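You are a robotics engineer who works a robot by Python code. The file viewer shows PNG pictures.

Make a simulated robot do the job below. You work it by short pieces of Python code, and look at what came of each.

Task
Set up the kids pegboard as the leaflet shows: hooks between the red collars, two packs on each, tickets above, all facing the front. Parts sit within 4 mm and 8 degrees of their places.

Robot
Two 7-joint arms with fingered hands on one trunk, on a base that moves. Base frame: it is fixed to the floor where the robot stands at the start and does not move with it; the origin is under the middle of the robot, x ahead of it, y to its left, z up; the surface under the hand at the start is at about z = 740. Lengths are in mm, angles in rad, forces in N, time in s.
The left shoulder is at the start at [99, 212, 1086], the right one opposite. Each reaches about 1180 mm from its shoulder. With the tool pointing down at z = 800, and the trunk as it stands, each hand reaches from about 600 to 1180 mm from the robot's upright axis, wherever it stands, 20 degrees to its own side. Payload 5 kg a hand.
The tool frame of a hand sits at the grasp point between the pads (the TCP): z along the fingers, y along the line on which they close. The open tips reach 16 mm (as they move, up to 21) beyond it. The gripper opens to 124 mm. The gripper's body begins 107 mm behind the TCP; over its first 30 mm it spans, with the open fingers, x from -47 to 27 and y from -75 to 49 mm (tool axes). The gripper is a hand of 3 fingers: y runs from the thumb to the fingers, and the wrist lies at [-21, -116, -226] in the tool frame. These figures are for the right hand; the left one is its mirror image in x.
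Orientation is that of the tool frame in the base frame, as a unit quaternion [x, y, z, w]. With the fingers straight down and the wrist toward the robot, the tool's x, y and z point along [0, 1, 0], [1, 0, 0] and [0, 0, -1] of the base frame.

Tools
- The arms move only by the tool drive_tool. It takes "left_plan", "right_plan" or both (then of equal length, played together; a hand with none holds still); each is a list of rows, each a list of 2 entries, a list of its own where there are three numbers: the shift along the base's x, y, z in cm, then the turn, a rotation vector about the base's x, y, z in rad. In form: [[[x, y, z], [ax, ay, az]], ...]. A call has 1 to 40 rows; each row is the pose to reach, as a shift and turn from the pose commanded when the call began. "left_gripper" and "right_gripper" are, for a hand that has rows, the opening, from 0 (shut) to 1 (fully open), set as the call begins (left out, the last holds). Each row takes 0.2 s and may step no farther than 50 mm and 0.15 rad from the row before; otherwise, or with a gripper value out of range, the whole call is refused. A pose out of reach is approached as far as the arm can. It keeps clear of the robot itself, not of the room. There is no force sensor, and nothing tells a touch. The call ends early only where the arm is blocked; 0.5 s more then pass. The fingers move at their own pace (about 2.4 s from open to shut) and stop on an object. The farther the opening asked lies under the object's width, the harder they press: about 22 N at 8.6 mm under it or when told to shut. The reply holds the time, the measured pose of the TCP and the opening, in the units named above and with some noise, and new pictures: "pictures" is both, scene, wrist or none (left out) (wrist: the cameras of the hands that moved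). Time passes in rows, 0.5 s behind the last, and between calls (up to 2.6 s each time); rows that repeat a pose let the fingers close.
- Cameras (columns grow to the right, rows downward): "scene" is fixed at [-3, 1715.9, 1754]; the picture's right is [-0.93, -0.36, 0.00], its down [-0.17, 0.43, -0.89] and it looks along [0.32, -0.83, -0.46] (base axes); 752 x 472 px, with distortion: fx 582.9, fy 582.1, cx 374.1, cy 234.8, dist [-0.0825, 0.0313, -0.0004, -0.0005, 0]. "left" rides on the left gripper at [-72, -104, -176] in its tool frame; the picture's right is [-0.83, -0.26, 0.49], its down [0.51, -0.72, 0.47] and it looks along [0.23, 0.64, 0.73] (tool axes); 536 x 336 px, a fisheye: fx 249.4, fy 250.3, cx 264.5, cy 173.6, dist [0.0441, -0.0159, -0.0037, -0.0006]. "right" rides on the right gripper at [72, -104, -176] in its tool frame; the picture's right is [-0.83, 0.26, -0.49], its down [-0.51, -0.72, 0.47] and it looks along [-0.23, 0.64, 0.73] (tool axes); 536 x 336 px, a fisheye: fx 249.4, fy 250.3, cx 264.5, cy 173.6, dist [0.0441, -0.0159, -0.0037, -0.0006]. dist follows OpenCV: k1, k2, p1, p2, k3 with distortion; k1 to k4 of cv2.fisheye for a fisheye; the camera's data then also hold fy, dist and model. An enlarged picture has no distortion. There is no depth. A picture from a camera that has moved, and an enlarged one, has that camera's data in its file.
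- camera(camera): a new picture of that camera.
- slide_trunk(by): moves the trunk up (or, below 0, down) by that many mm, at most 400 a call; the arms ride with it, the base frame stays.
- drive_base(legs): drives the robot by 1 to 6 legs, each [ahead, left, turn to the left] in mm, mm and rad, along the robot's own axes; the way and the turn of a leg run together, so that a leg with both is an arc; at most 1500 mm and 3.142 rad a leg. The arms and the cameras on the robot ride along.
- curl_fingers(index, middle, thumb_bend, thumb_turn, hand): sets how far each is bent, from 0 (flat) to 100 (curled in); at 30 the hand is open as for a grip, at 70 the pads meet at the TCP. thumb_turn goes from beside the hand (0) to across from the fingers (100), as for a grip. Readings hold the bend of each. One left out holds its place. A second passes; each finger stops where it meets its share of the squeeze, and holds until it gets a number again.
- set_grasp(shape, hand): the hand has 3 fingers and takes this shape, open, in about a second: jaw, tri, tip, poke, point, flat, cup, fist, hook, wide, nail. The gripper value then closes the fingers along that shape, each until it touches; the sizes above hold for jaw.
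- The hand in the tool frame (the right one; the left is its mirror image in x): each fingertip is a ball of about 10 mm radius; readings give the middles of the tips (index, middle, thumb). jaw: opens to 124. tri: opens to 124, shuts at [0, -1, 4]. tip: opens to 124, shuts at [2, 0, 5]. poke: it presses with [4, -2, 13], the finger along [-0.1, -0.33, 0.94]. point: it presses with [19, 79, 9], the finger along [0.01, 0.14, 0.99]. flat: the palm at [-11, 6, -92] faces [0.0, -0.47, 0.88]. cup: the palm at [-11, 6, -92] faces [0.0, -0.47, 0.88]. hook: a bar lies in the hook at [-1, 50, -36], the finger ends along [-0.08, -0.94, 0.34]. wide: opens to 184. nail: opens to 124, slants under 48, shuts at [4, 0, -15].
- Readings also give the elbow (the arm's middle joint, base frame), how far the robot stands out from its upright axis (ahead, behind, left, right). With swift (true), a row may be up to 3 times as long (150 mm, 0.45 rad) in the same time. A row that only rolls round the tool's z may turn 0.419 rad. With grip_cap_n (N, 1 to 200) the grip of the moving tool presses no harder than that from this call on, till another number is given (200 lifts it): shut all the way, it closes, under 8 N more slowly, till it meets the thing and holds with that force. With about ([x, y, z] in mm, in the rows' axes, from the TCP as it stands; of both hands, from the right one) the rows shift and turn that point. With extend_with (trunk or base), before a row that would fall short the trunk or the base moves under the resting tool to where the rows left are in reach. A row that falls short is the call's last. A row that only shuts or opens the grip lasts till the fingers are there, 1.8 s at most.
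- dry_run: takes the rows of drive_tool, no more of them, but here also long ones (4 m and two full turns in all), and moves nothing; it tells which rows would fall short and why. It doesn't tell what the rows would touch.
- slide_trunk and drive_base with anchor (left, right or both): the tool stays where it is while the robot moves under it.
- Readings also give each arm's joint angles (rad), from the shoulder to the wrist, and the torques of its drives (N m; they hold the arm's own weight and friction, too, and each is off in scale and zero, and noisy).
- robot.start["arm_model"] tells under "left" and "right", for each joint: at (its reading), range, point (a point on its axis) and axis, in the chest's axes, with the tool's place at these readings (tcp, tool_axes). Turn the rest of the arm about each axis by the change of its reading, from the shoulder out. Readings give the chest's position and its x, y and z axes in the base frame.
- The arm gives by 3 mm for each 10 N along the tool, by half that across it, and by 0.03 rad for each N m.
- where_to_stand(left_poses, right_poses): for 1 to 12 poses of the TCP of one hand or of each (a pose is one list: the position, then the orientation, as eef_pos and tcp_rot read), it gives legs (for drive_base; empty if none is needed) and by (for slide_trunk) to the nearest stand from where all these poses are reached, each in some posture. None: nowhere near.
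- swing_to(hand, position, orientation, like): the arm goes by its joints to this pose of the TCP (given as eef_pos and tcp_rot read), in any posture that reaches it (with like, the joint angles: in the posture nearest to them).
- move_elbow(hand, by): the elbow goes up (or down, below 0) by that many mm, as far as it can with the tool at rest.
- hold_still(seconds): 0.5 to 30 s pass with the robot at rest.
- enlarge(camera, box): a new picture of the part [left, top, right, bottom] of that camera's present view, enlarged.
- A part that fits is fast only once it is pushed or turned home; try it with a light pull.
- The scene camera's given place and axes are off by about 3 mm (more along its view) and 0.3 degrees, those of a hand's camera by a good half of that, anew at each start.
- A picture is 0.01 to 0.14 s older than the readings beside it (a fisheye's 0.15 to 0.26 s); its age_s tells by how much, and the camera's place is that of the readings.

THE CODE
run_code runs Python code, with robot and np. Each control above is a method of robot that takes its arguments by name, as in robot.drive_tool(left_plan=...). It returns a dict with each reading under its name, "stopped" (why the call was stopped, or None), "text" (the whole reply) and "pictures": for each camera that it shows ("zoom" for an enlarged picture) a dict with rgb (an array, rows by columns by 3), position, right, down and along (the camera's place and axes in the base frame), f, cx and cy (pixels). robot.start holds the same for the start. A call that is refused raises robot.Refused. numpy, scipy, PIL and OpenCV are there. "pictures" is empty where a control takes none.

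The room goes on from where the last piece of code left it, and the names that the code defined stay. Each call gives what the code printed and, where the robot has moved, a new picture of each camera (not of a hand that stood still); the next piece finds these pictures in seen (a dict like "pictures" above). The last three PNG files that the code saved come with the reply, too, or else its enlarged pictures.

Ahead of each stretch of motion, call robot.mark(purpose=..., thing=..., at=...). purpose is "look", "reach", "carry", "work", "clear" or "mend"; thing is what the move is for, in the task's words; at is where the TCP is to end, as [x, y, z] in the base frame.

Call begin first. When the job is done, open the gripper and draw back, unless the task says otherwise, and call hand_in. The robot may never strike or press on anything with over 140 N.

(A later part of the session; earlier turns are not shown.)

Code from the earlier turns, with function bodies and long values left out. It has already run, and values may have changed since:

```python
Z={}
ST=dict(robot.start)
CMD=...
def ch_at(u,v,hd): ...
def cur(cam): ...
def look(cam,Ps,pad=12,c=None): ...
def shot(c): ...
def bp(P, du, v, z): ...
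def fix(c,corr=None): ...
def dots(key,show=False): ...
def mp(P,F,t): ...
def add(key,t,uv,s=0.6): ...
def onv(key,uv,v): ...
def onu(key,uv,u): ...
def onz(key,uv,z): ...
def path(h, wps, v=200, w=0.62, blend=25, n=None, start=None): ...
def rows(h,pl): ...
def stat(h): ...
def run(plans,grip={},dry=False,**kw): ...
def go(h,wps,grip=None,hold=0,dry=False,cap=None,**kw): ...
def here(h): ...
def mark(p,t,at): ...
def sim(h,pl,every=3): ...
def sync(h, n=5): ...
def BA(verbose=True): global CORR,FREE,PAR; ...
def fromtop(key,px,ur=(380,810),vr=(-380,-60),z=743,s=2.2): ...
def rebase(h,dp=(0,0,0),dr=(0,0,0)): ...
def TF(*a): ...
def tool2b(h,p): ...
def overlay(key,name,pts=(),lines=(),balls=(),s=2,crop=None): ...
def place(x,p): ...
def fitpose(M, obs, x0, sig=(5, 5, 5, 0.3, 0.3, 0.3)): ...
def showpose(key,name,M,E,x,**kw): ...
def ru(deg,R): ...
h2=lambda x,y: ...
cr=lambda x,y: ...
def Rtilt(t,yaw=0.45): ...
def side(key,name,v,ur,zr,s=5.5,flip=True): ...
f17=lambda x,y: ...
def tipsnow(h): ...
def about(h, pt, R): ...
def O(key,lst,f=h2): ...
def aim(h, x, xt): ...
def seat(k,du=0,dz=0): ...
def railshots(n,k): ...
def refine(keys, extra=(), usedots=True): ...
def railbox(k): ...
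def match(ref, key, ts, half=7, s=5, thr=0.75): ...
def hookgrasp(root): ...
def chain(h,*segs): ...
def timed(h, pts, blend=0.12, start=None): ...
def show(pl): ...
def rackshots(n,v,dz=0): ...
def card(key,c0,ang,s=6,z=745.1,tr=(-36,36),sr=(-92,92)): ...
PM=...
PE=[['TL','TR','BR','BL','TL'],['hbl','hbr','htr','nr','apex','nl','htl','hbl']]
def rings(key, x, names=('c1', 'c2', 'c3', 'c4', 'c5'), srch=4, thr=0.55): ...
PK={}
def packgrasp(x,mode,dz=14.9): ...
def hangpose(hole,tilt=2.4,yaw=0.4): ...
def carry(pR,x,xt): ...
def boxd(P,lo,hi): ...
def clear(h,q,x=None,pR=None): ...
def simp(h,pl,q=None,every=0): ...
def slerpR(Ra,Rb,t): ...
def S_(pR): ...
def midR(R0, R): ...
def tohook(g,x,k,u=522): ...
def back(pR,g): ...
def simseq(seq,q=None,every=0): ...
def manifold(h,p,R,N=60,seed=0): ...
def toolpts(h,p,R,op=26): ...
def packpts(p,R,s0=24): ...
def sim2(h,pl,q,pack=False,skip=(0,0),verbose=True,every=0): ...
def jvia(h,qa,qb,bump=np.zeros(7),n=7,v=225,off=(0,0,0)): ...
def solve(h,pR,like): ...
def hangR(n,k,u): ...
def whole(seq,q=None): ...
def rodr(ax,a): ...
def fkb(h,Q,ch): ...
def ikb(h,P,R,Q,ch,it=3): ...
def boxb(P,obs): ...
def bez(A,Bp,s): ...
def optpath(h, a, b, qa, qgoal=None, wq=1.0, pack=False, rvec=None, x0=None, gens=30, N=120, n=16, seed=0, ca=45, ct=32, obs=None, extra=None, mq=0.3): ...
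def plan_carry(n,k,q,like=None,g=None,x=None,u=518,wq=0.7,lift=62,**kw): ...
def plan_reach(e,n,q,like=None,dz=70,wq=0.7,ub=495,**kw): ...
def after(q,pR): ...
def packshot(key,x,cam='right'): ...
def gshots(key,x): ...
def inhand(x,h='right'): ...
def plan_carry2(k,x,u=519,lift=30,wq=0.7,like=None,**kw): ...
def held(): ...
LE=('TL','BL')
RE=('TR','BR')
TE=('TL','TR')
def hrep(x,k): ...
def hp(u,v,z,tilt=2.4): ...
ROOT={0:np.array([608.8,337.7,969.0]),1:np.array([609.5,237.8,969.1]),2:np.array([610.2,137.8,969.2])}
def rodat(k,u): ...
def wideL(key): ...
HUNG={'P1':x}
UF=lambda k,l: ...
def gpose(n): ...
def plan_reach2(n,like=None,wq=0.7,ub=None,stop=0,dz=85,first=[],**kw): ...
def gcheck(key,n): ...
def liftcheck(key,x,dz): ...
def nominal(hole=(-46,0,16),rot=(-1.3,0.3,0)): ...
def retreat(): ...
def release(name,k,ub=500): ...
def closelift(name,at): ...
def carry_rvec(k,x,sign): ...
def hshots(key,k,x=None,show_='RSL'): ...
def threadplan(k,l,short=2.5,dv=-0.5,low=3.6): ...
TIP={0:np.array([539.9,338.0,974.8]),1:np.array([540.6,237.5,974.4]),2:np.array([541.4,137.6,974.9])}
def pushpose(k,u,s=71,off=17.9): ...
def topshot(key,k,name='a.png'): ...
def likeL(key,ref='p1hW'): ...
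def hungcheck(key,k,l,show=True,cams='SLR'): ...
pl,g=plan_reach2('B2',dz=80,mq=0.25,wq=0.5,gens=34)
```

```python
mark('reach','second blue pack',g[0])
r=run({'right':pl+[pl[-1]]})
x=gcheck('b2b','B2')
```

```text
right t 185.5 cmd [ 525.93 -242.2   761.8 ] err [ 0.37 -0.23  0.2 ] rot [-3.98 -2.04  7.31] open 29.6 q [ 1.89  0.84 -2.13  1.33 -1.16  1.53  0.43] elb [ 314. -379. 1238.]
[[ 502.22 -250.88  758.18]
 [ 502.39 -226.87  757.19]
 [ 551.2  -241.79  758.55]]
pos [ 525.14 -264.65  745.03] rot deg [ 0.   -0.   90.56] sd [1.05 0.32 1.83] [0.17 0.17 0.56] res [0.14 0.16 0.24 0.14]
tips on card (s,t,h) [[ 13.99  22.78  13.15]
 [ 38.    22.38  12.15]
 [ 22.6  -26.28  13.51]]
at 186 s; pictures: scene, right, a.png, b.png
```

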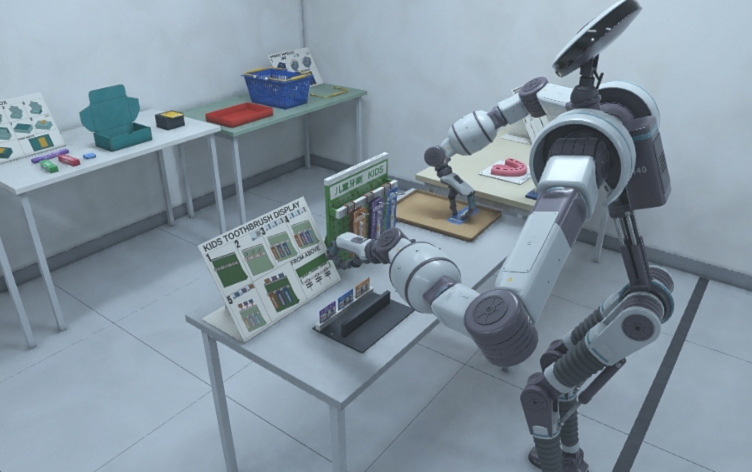

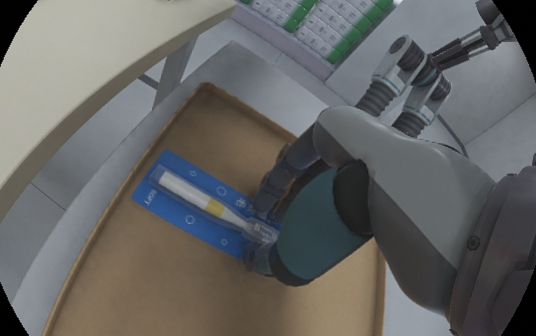

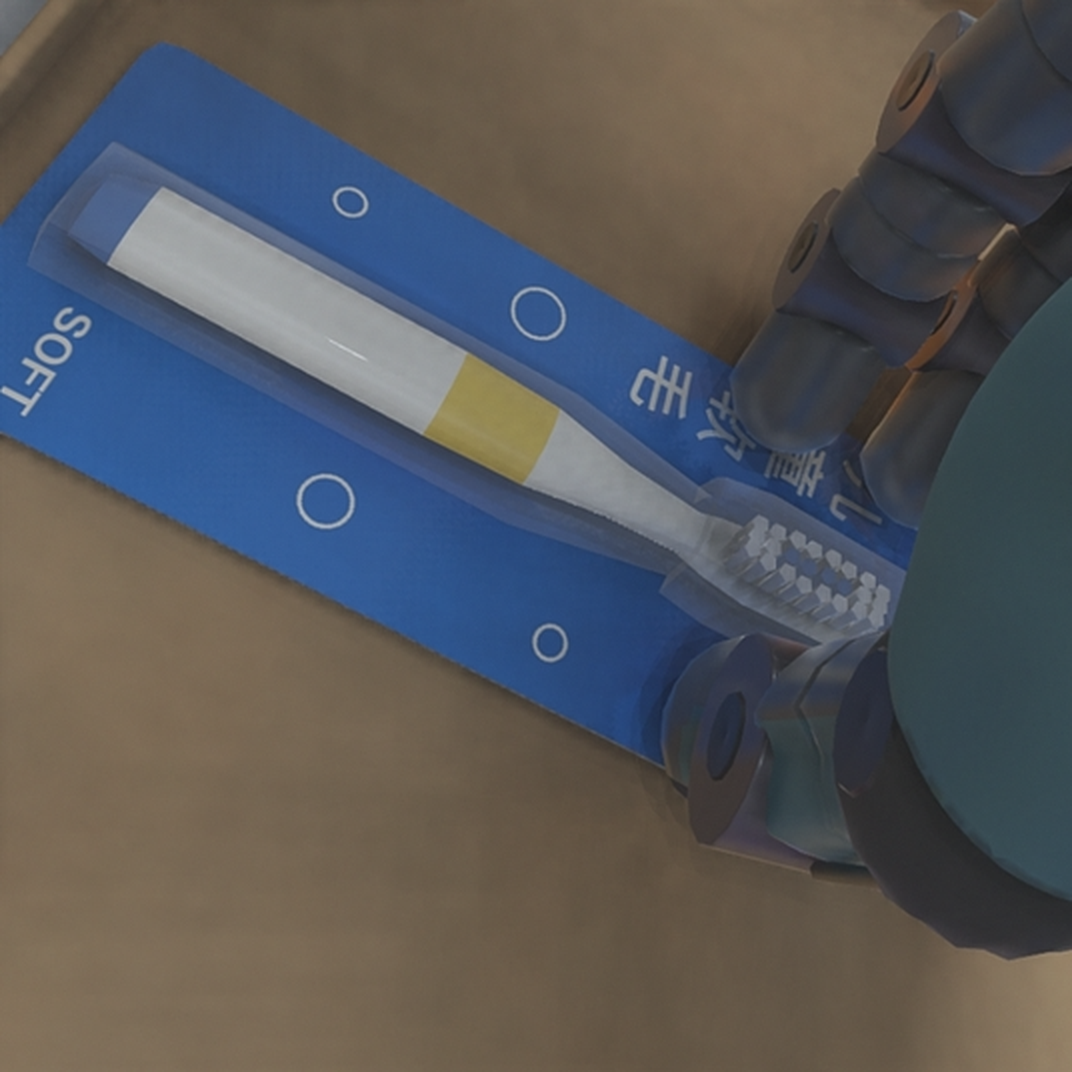

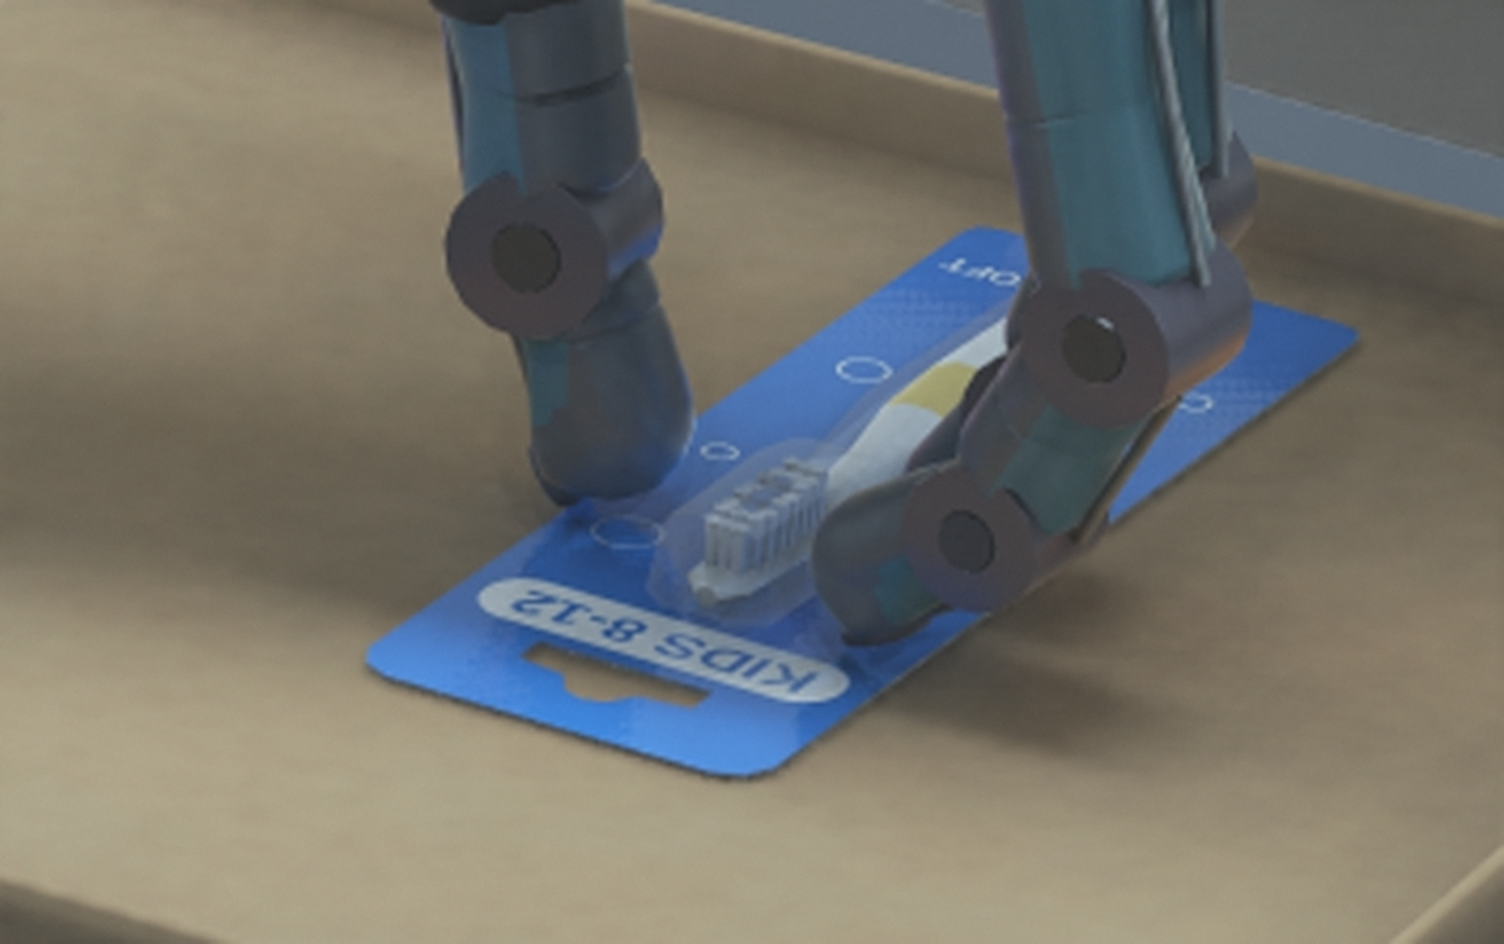

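```python
if closelift('second blue pack',(558,138,918)): x=liftcheck('b2d',PK['B2'],26)
```

```text
right t 187.0 cmd [ 525.93 -242.2   761.8 ] err [ 0.3  -0.35  0.3 ] rot [-3.98 -2.04  7.31] open 14.3 q [ 1.89  0.84 -2.13  1.33 -1.16  1.53  0.43] elb [ 314. -379. 1238.]
[[7.8, 16.7, 4.7], [-15.9, 15.8, 4.1], [0.0, -16.7, 2.8]] [66.0, 66.0, 65.0, 100.0]
right t 188.4 cmd [ 525.93 -242.2   787.8 ] err [-0.06  0.9  -0.2 ] rot [-3.55 -4.84  7.31] open 14.6 q [ 1.92  0.87 -2.12  1.37 -1.16  1.56  0.45] elb [ 308. -389. 1251.]
[[7.6, 16.3, 4.3], [-14.6, 15.8, 4.4], [1.4, -16.8, 3.1]]
[[ 509.79 -249.35  783.25]
 [ 509.71 -227.14  783.07]
 [ 542.71 -242.28  784.59]]
pos [ 522.2  -264.06  771.91] rot deg [ 1.07  0.48 87.78] sd [1.02 0.41 1.75] [2.37 1.98 0.83] res [0.07 0.16 0.2 ]
pos [ 522.65 -264.14  773.12] rot deg [ 0.75  0.32 87.47] sd [1.36 0.37 2.51] [2.   1.77 0.72] res [0.07 0.07 0.06 0.04]
in hand: hole [-48.29  -0.74  14.36] rot [-0.69 -0.28  3.61]
at 188 s; pictures: scene, right, a.png, b.png
```

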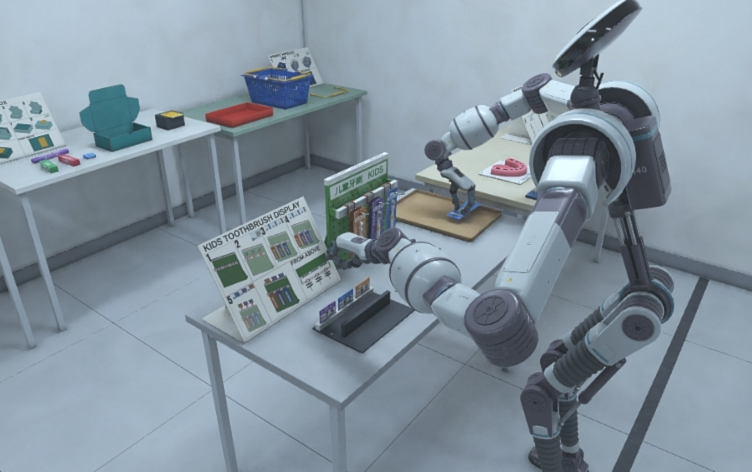

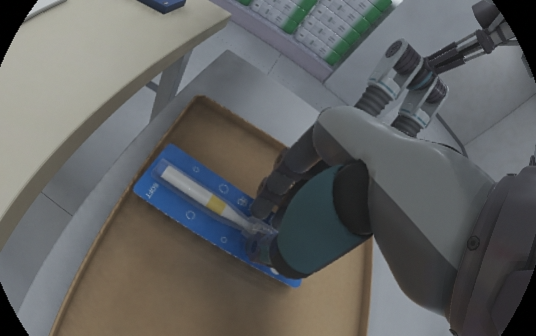

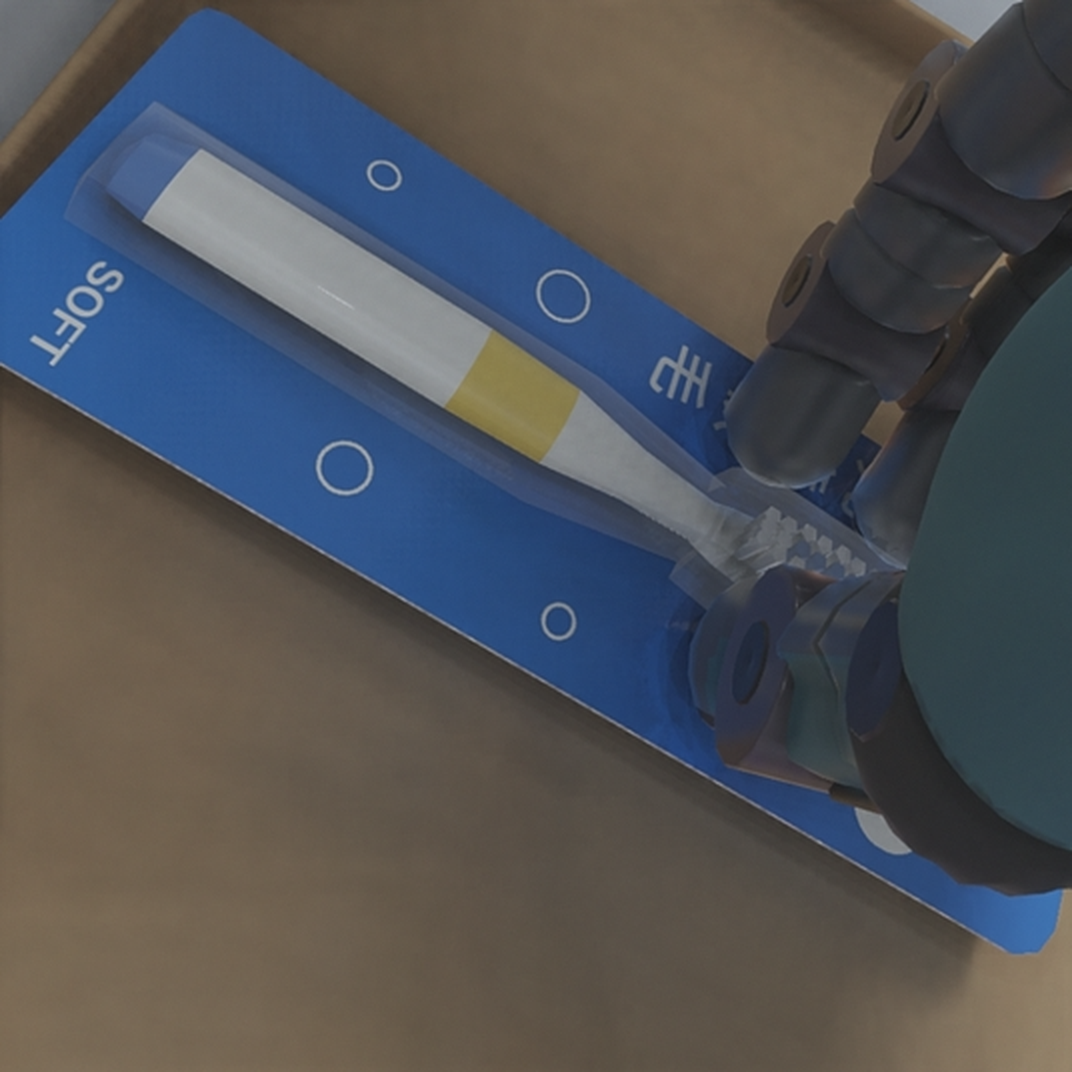

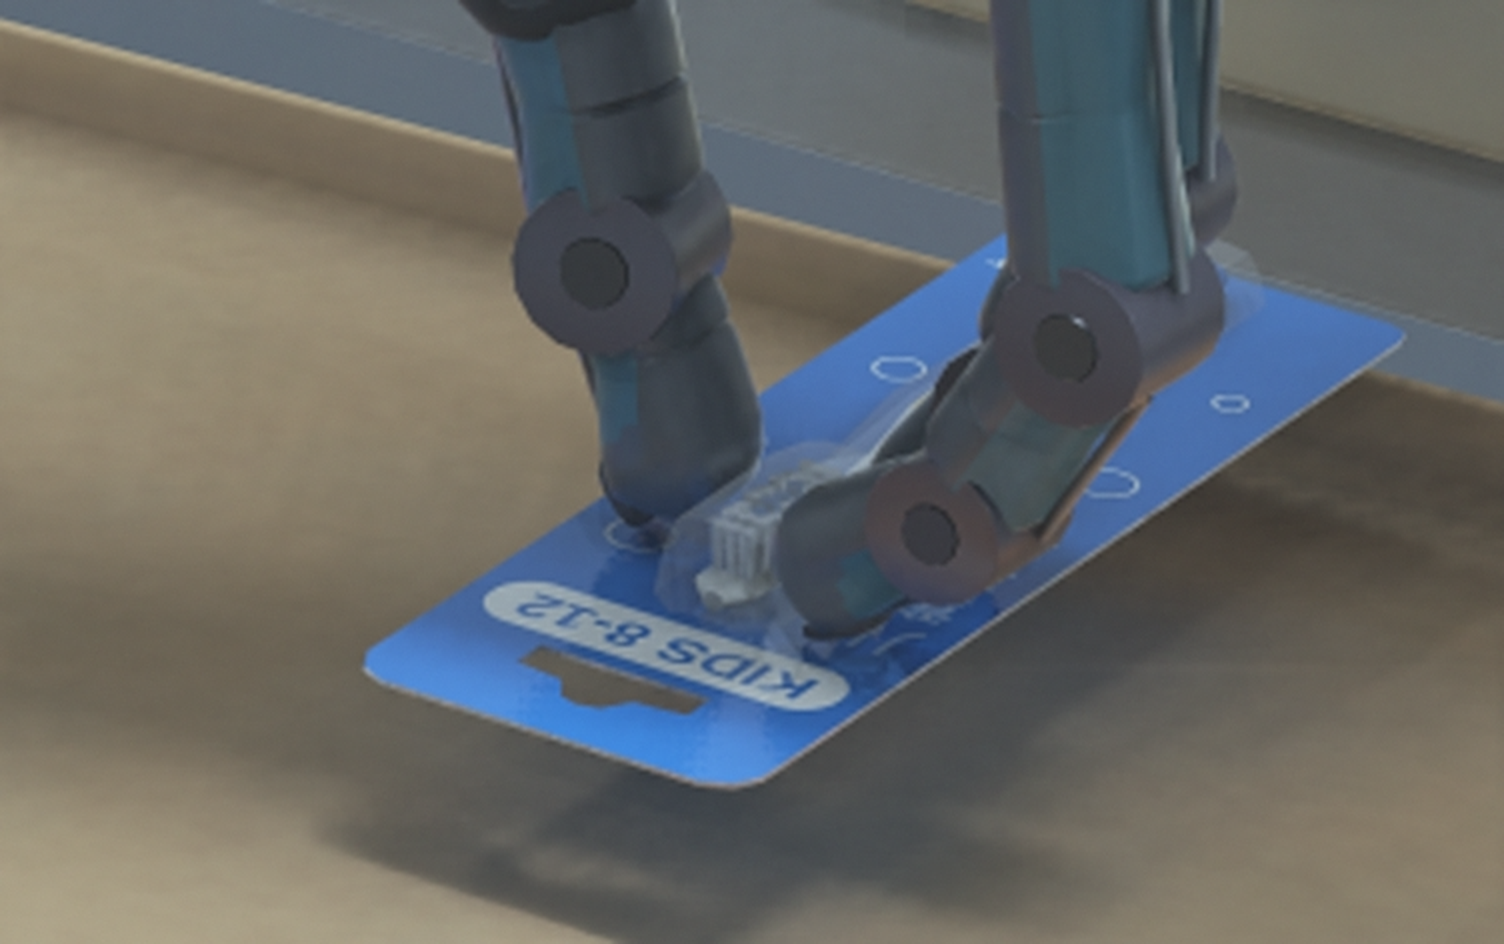

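```python
x=nominal(hole=(-46,-3.3,17.6),rot=(-1.0,1.3,3.0))
pl,pR=plan_carry2(2,x,u=521,lift=40,mq=0.22,wq=0.4)
r=run({'right':list(pl)},dry=True)
```

```text
cost 6.8 margin 0.28 arm 80 tool 32 x [ 0.1   0.79  0.54  0.14 -0.77  0.05  0.37 -0.34 -0.22  0.02 -0.05  0.18]
n 21 err 0.0 margin 0.28 dq 0.22 | arm 80 cam-table r20 | tool 31 pack-rods r16 q [ 1.36  0.86 -1.79  2.18 -0.97 -0.96  0.28] elb [ 249. -391. 1086.]
21 rows [(526, -242, 802), (526, -236, 824), (526, -219, 837), (525, -198, 846), (525, -178, 855), (524, -158, 864), (523, -138, 872), (522, -119, 879), (521, -100, 886), (519, -81, 892), (517, -62, 898), (514, -41, 903), (511, -19, 907), (507, 5, 911), (503, 33, 915), (498, 62, 919), (494, 94, 923), (493, 122, 926), (500, 136, 928), (506, 139, 928), (506, 139, 928)]
21 rows: every row is in reach
right fingertips at the last pose, as now bent (base frame): [[534.0, 6.0, 919.0], [534.0, 6.0, 942.0], [523.0, -26.0, 928.0]]
at 188 s; pictures: scene
```

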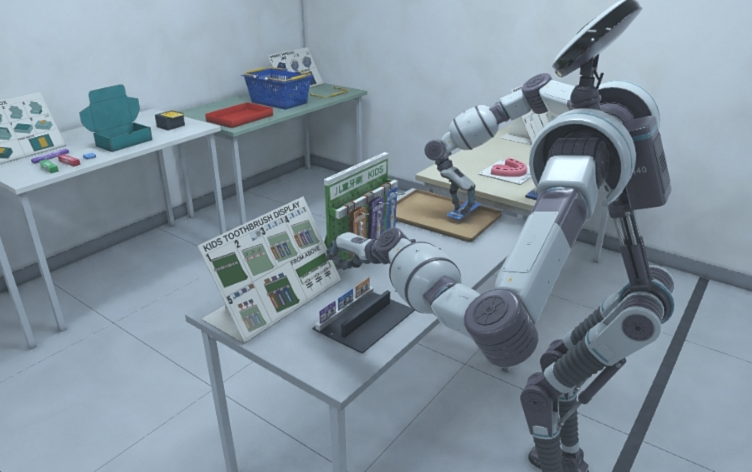

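```python
g0=(here('right'),CMD['right'][1]);x0=x.copy()
r=run({'right':pl+[pl[-1]]*2});print(ST['right_fingertips'])
hshots('b2e',2,show_='');likeL('b2eL')
for c,n in zip('RSL','abc'): showpose('b2e'+c,n+'.png',PM,PE,held(),balls=[(TIP[2],2.8)])
```

```text
right t 193.0 cmd [506.44 138.67 927.75] err [-0.93  0.29  1.25] rot [-1.25  5.78  1.87] open 13.2 q [ 1.38  0.86 -1.81  2.19 -0.96 -0.97  0.28] elb [ 252. -392. 1095.]
[[8.1, 16.0, 4.5], [-16.3, 15.5, 5.1], [1.2, -18.2, 3.3]]
['b2eW'] 3 corr [ 0.87 -0.04 -0.09] [0.07 0.25 0.23] rms 0.18 []
['b2eRW'] 12 corr [ 4.46  1.87 -0.58] [-2.31  1.07 -0.1 ] rms 0.07 []
at 193 s; pictures: scene, right, a.png, b.png, c.png
```

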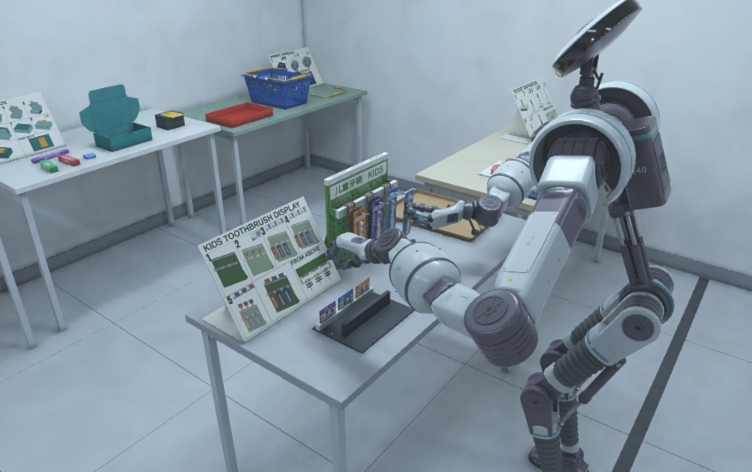

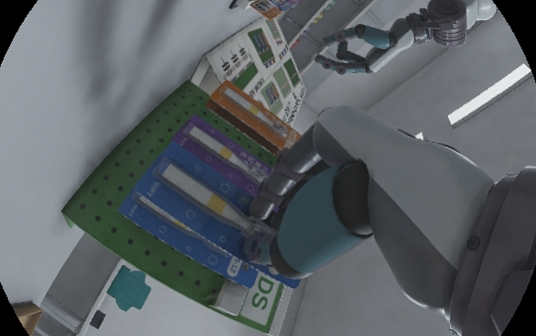

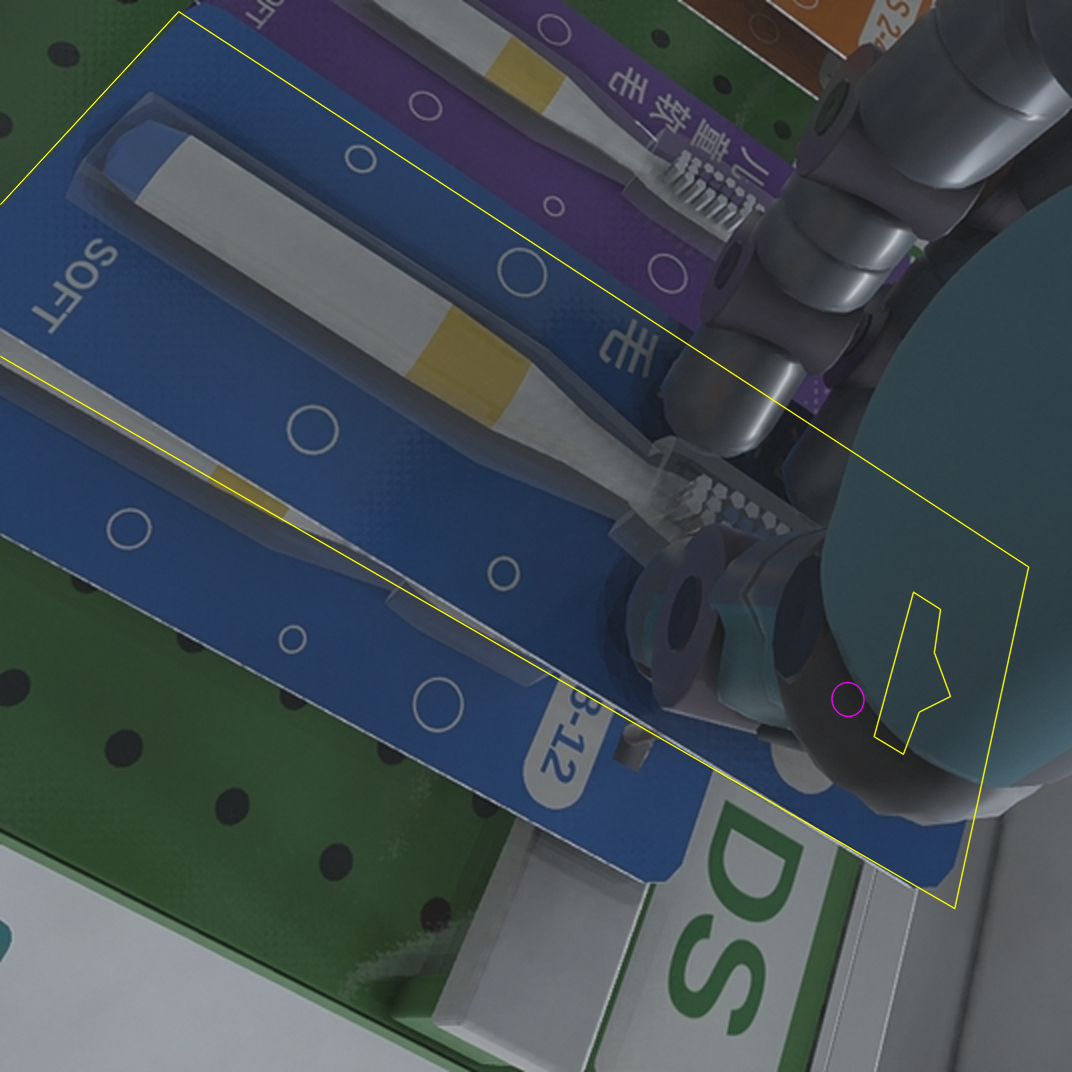

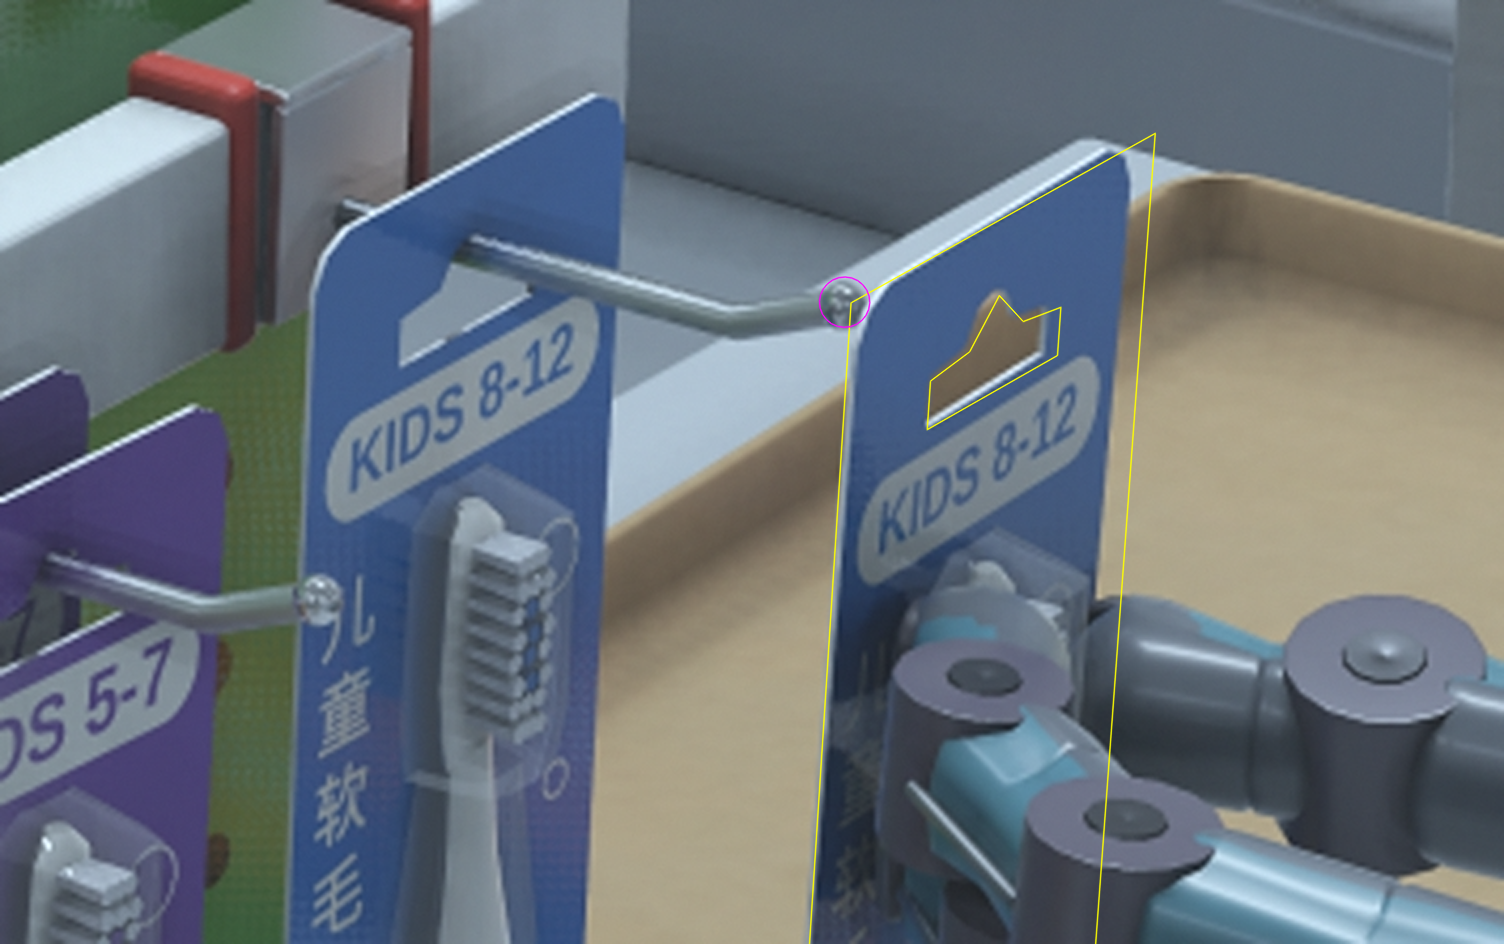

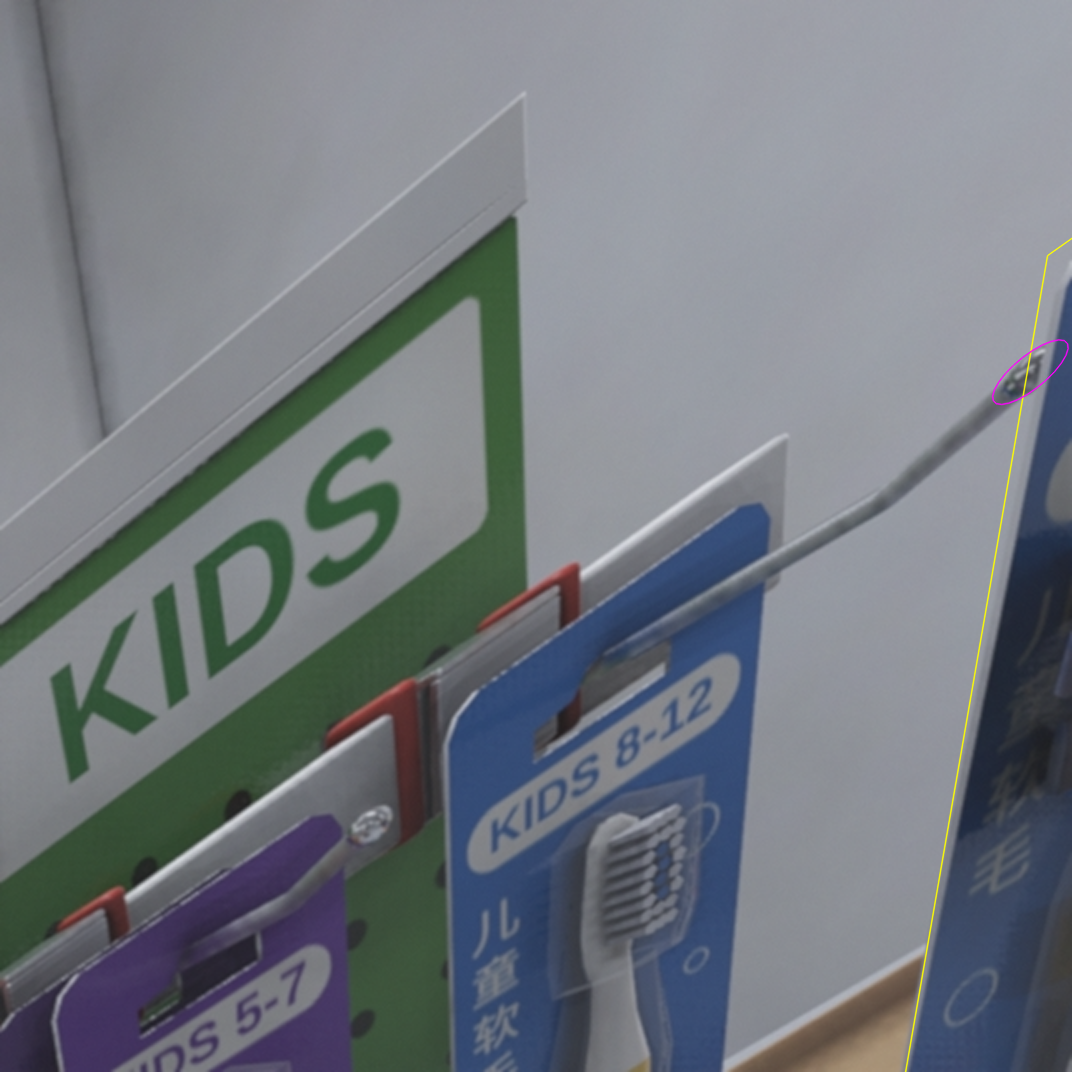

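```python
x=held()
ob=rings('b2eR',x,srch=6)+rings('b2eL',x,srch=4)+O('b2eS',[('hbl',(928,430)),('htl',(930,381)),('hbr',(1045,354)),('htr',(1047,306)),('apex',(997,290)),(LE,(860,350)),(LE,(820,850)),(RE,(1130,190)),(RE,(1098,570)),(TE,(900,284)),(TE,(1100,159))])+O('b2eL',[(LE,(1062,300)),(LE,(912,1060))])
x=fitpose(PM,ob,x,sig=(9,9,9,.15,.15,.15));inhand(x);hrep(x,2)
g0=(here('right'),CMD['right'][1]);x0=x.copy();pl=threadplan(2,1,short=1.8,low=4.9,dv=-0.2)
for c,n in zip('RS','ab'): showpose('b2e'+c,n+'.png',PM,PE,x,balls=[(TIP[2],2.8)])
```

```text
pos [524.04 139.81 904.95] rot deg [  4.57 -92.36   2.66] sd [0.28 0.28 0.25] [0.44 0.31 0.45] res [0.21 0.42 0.31 0.43 0.3  0.22 0.39 0.07 0.23 0.46 0.15 0.26 0.04 0.01 0.51 0.51 0.21 0.3 ]
in hand: hole [-46.29  -2.7   17.75] rot [-5.14  1.18  4.33]
hole [521.14 138.21 975.17] hang [520.98 138.12 979.17] tip [541.4 137.6 974.9] tilt 2.4 roll -1.3 yaw 4.6
12 rows [(510, 138, 928), (516, 138, 928), (521, 138, 928), (526, 138, 928), (531, 138, 927), (536, 138, 925), (542, 138, 923), (551, 138, 922), (557, 138, 921), (558, 138, 919), (558, 138, 917), (558, 138, 916)]
at 193 s; pictures: a.png, b.png
```

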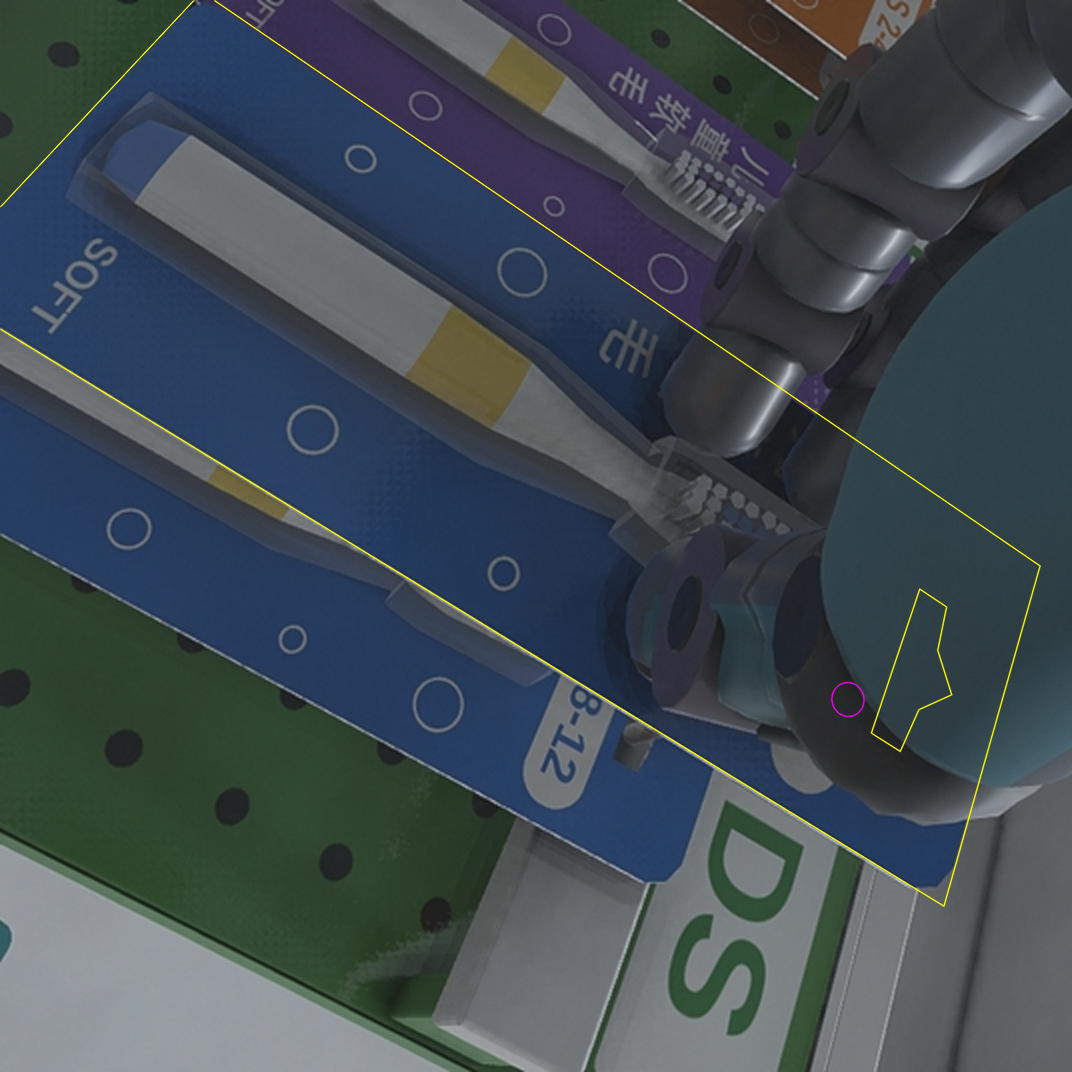

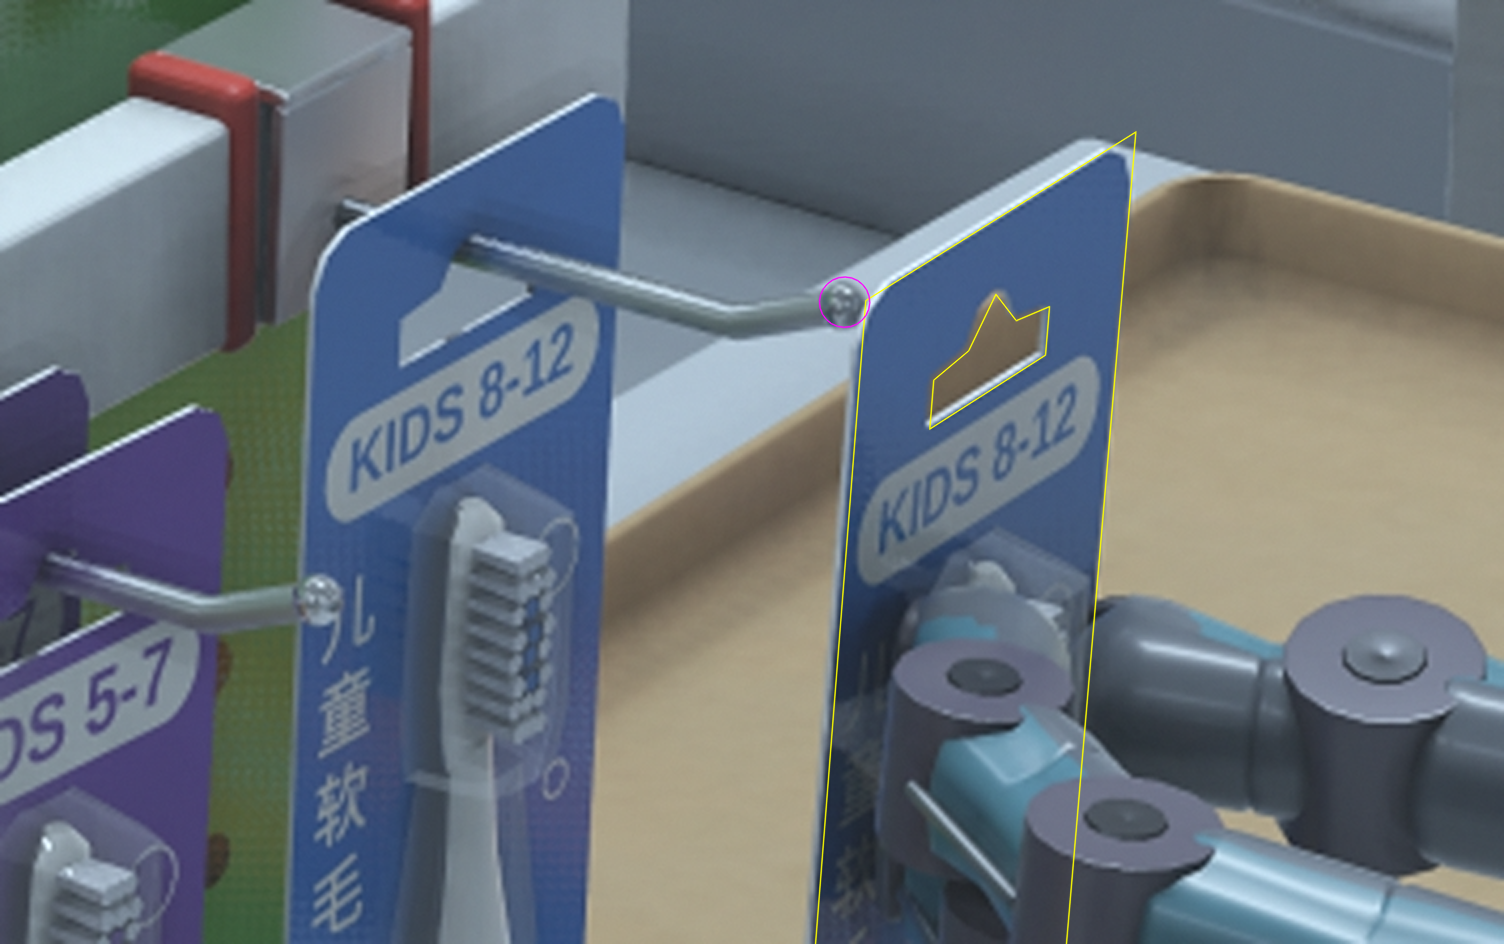

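```python
r=run({'right':pl+[pl[-1]]});topshot('b2g',2,'a.png')
Z['b2gL']=look('left',[place(held(),(s,t,0)) for s in(20,88) for t in(-32,32)]+[TIP[2],TIP[2]+[70,0,0]],5);likeL('b2gL');showpose('b2gL','b.png',PM,PE,held(),balls=[(TIP[2],2.8)]);showpose('b2g','c.png',PM,PE,held(),balls=[(TIP[2],2.8)]);hrep(held(),2)
```

```text
right t 195.7 cmd [558.38 138.11 916.47] err [-0.63 -1.06  0.43] rot [-1.7  -0.85  0.13] open 13.2 q [ 1.41  0.81 -1.78  2.08 -0.9  -0.99  0.28] elb [ 273. -370. 1089.]
hole [573.05 137.49 963.9 ] hang [572.88 137.49 967.9 ] tip [541.4 137.6 974.9] tilt 2.4 roll -0.0 yaw 0.4
at 196 s; pictures: scene, right, a.png, b.png, c.png
```

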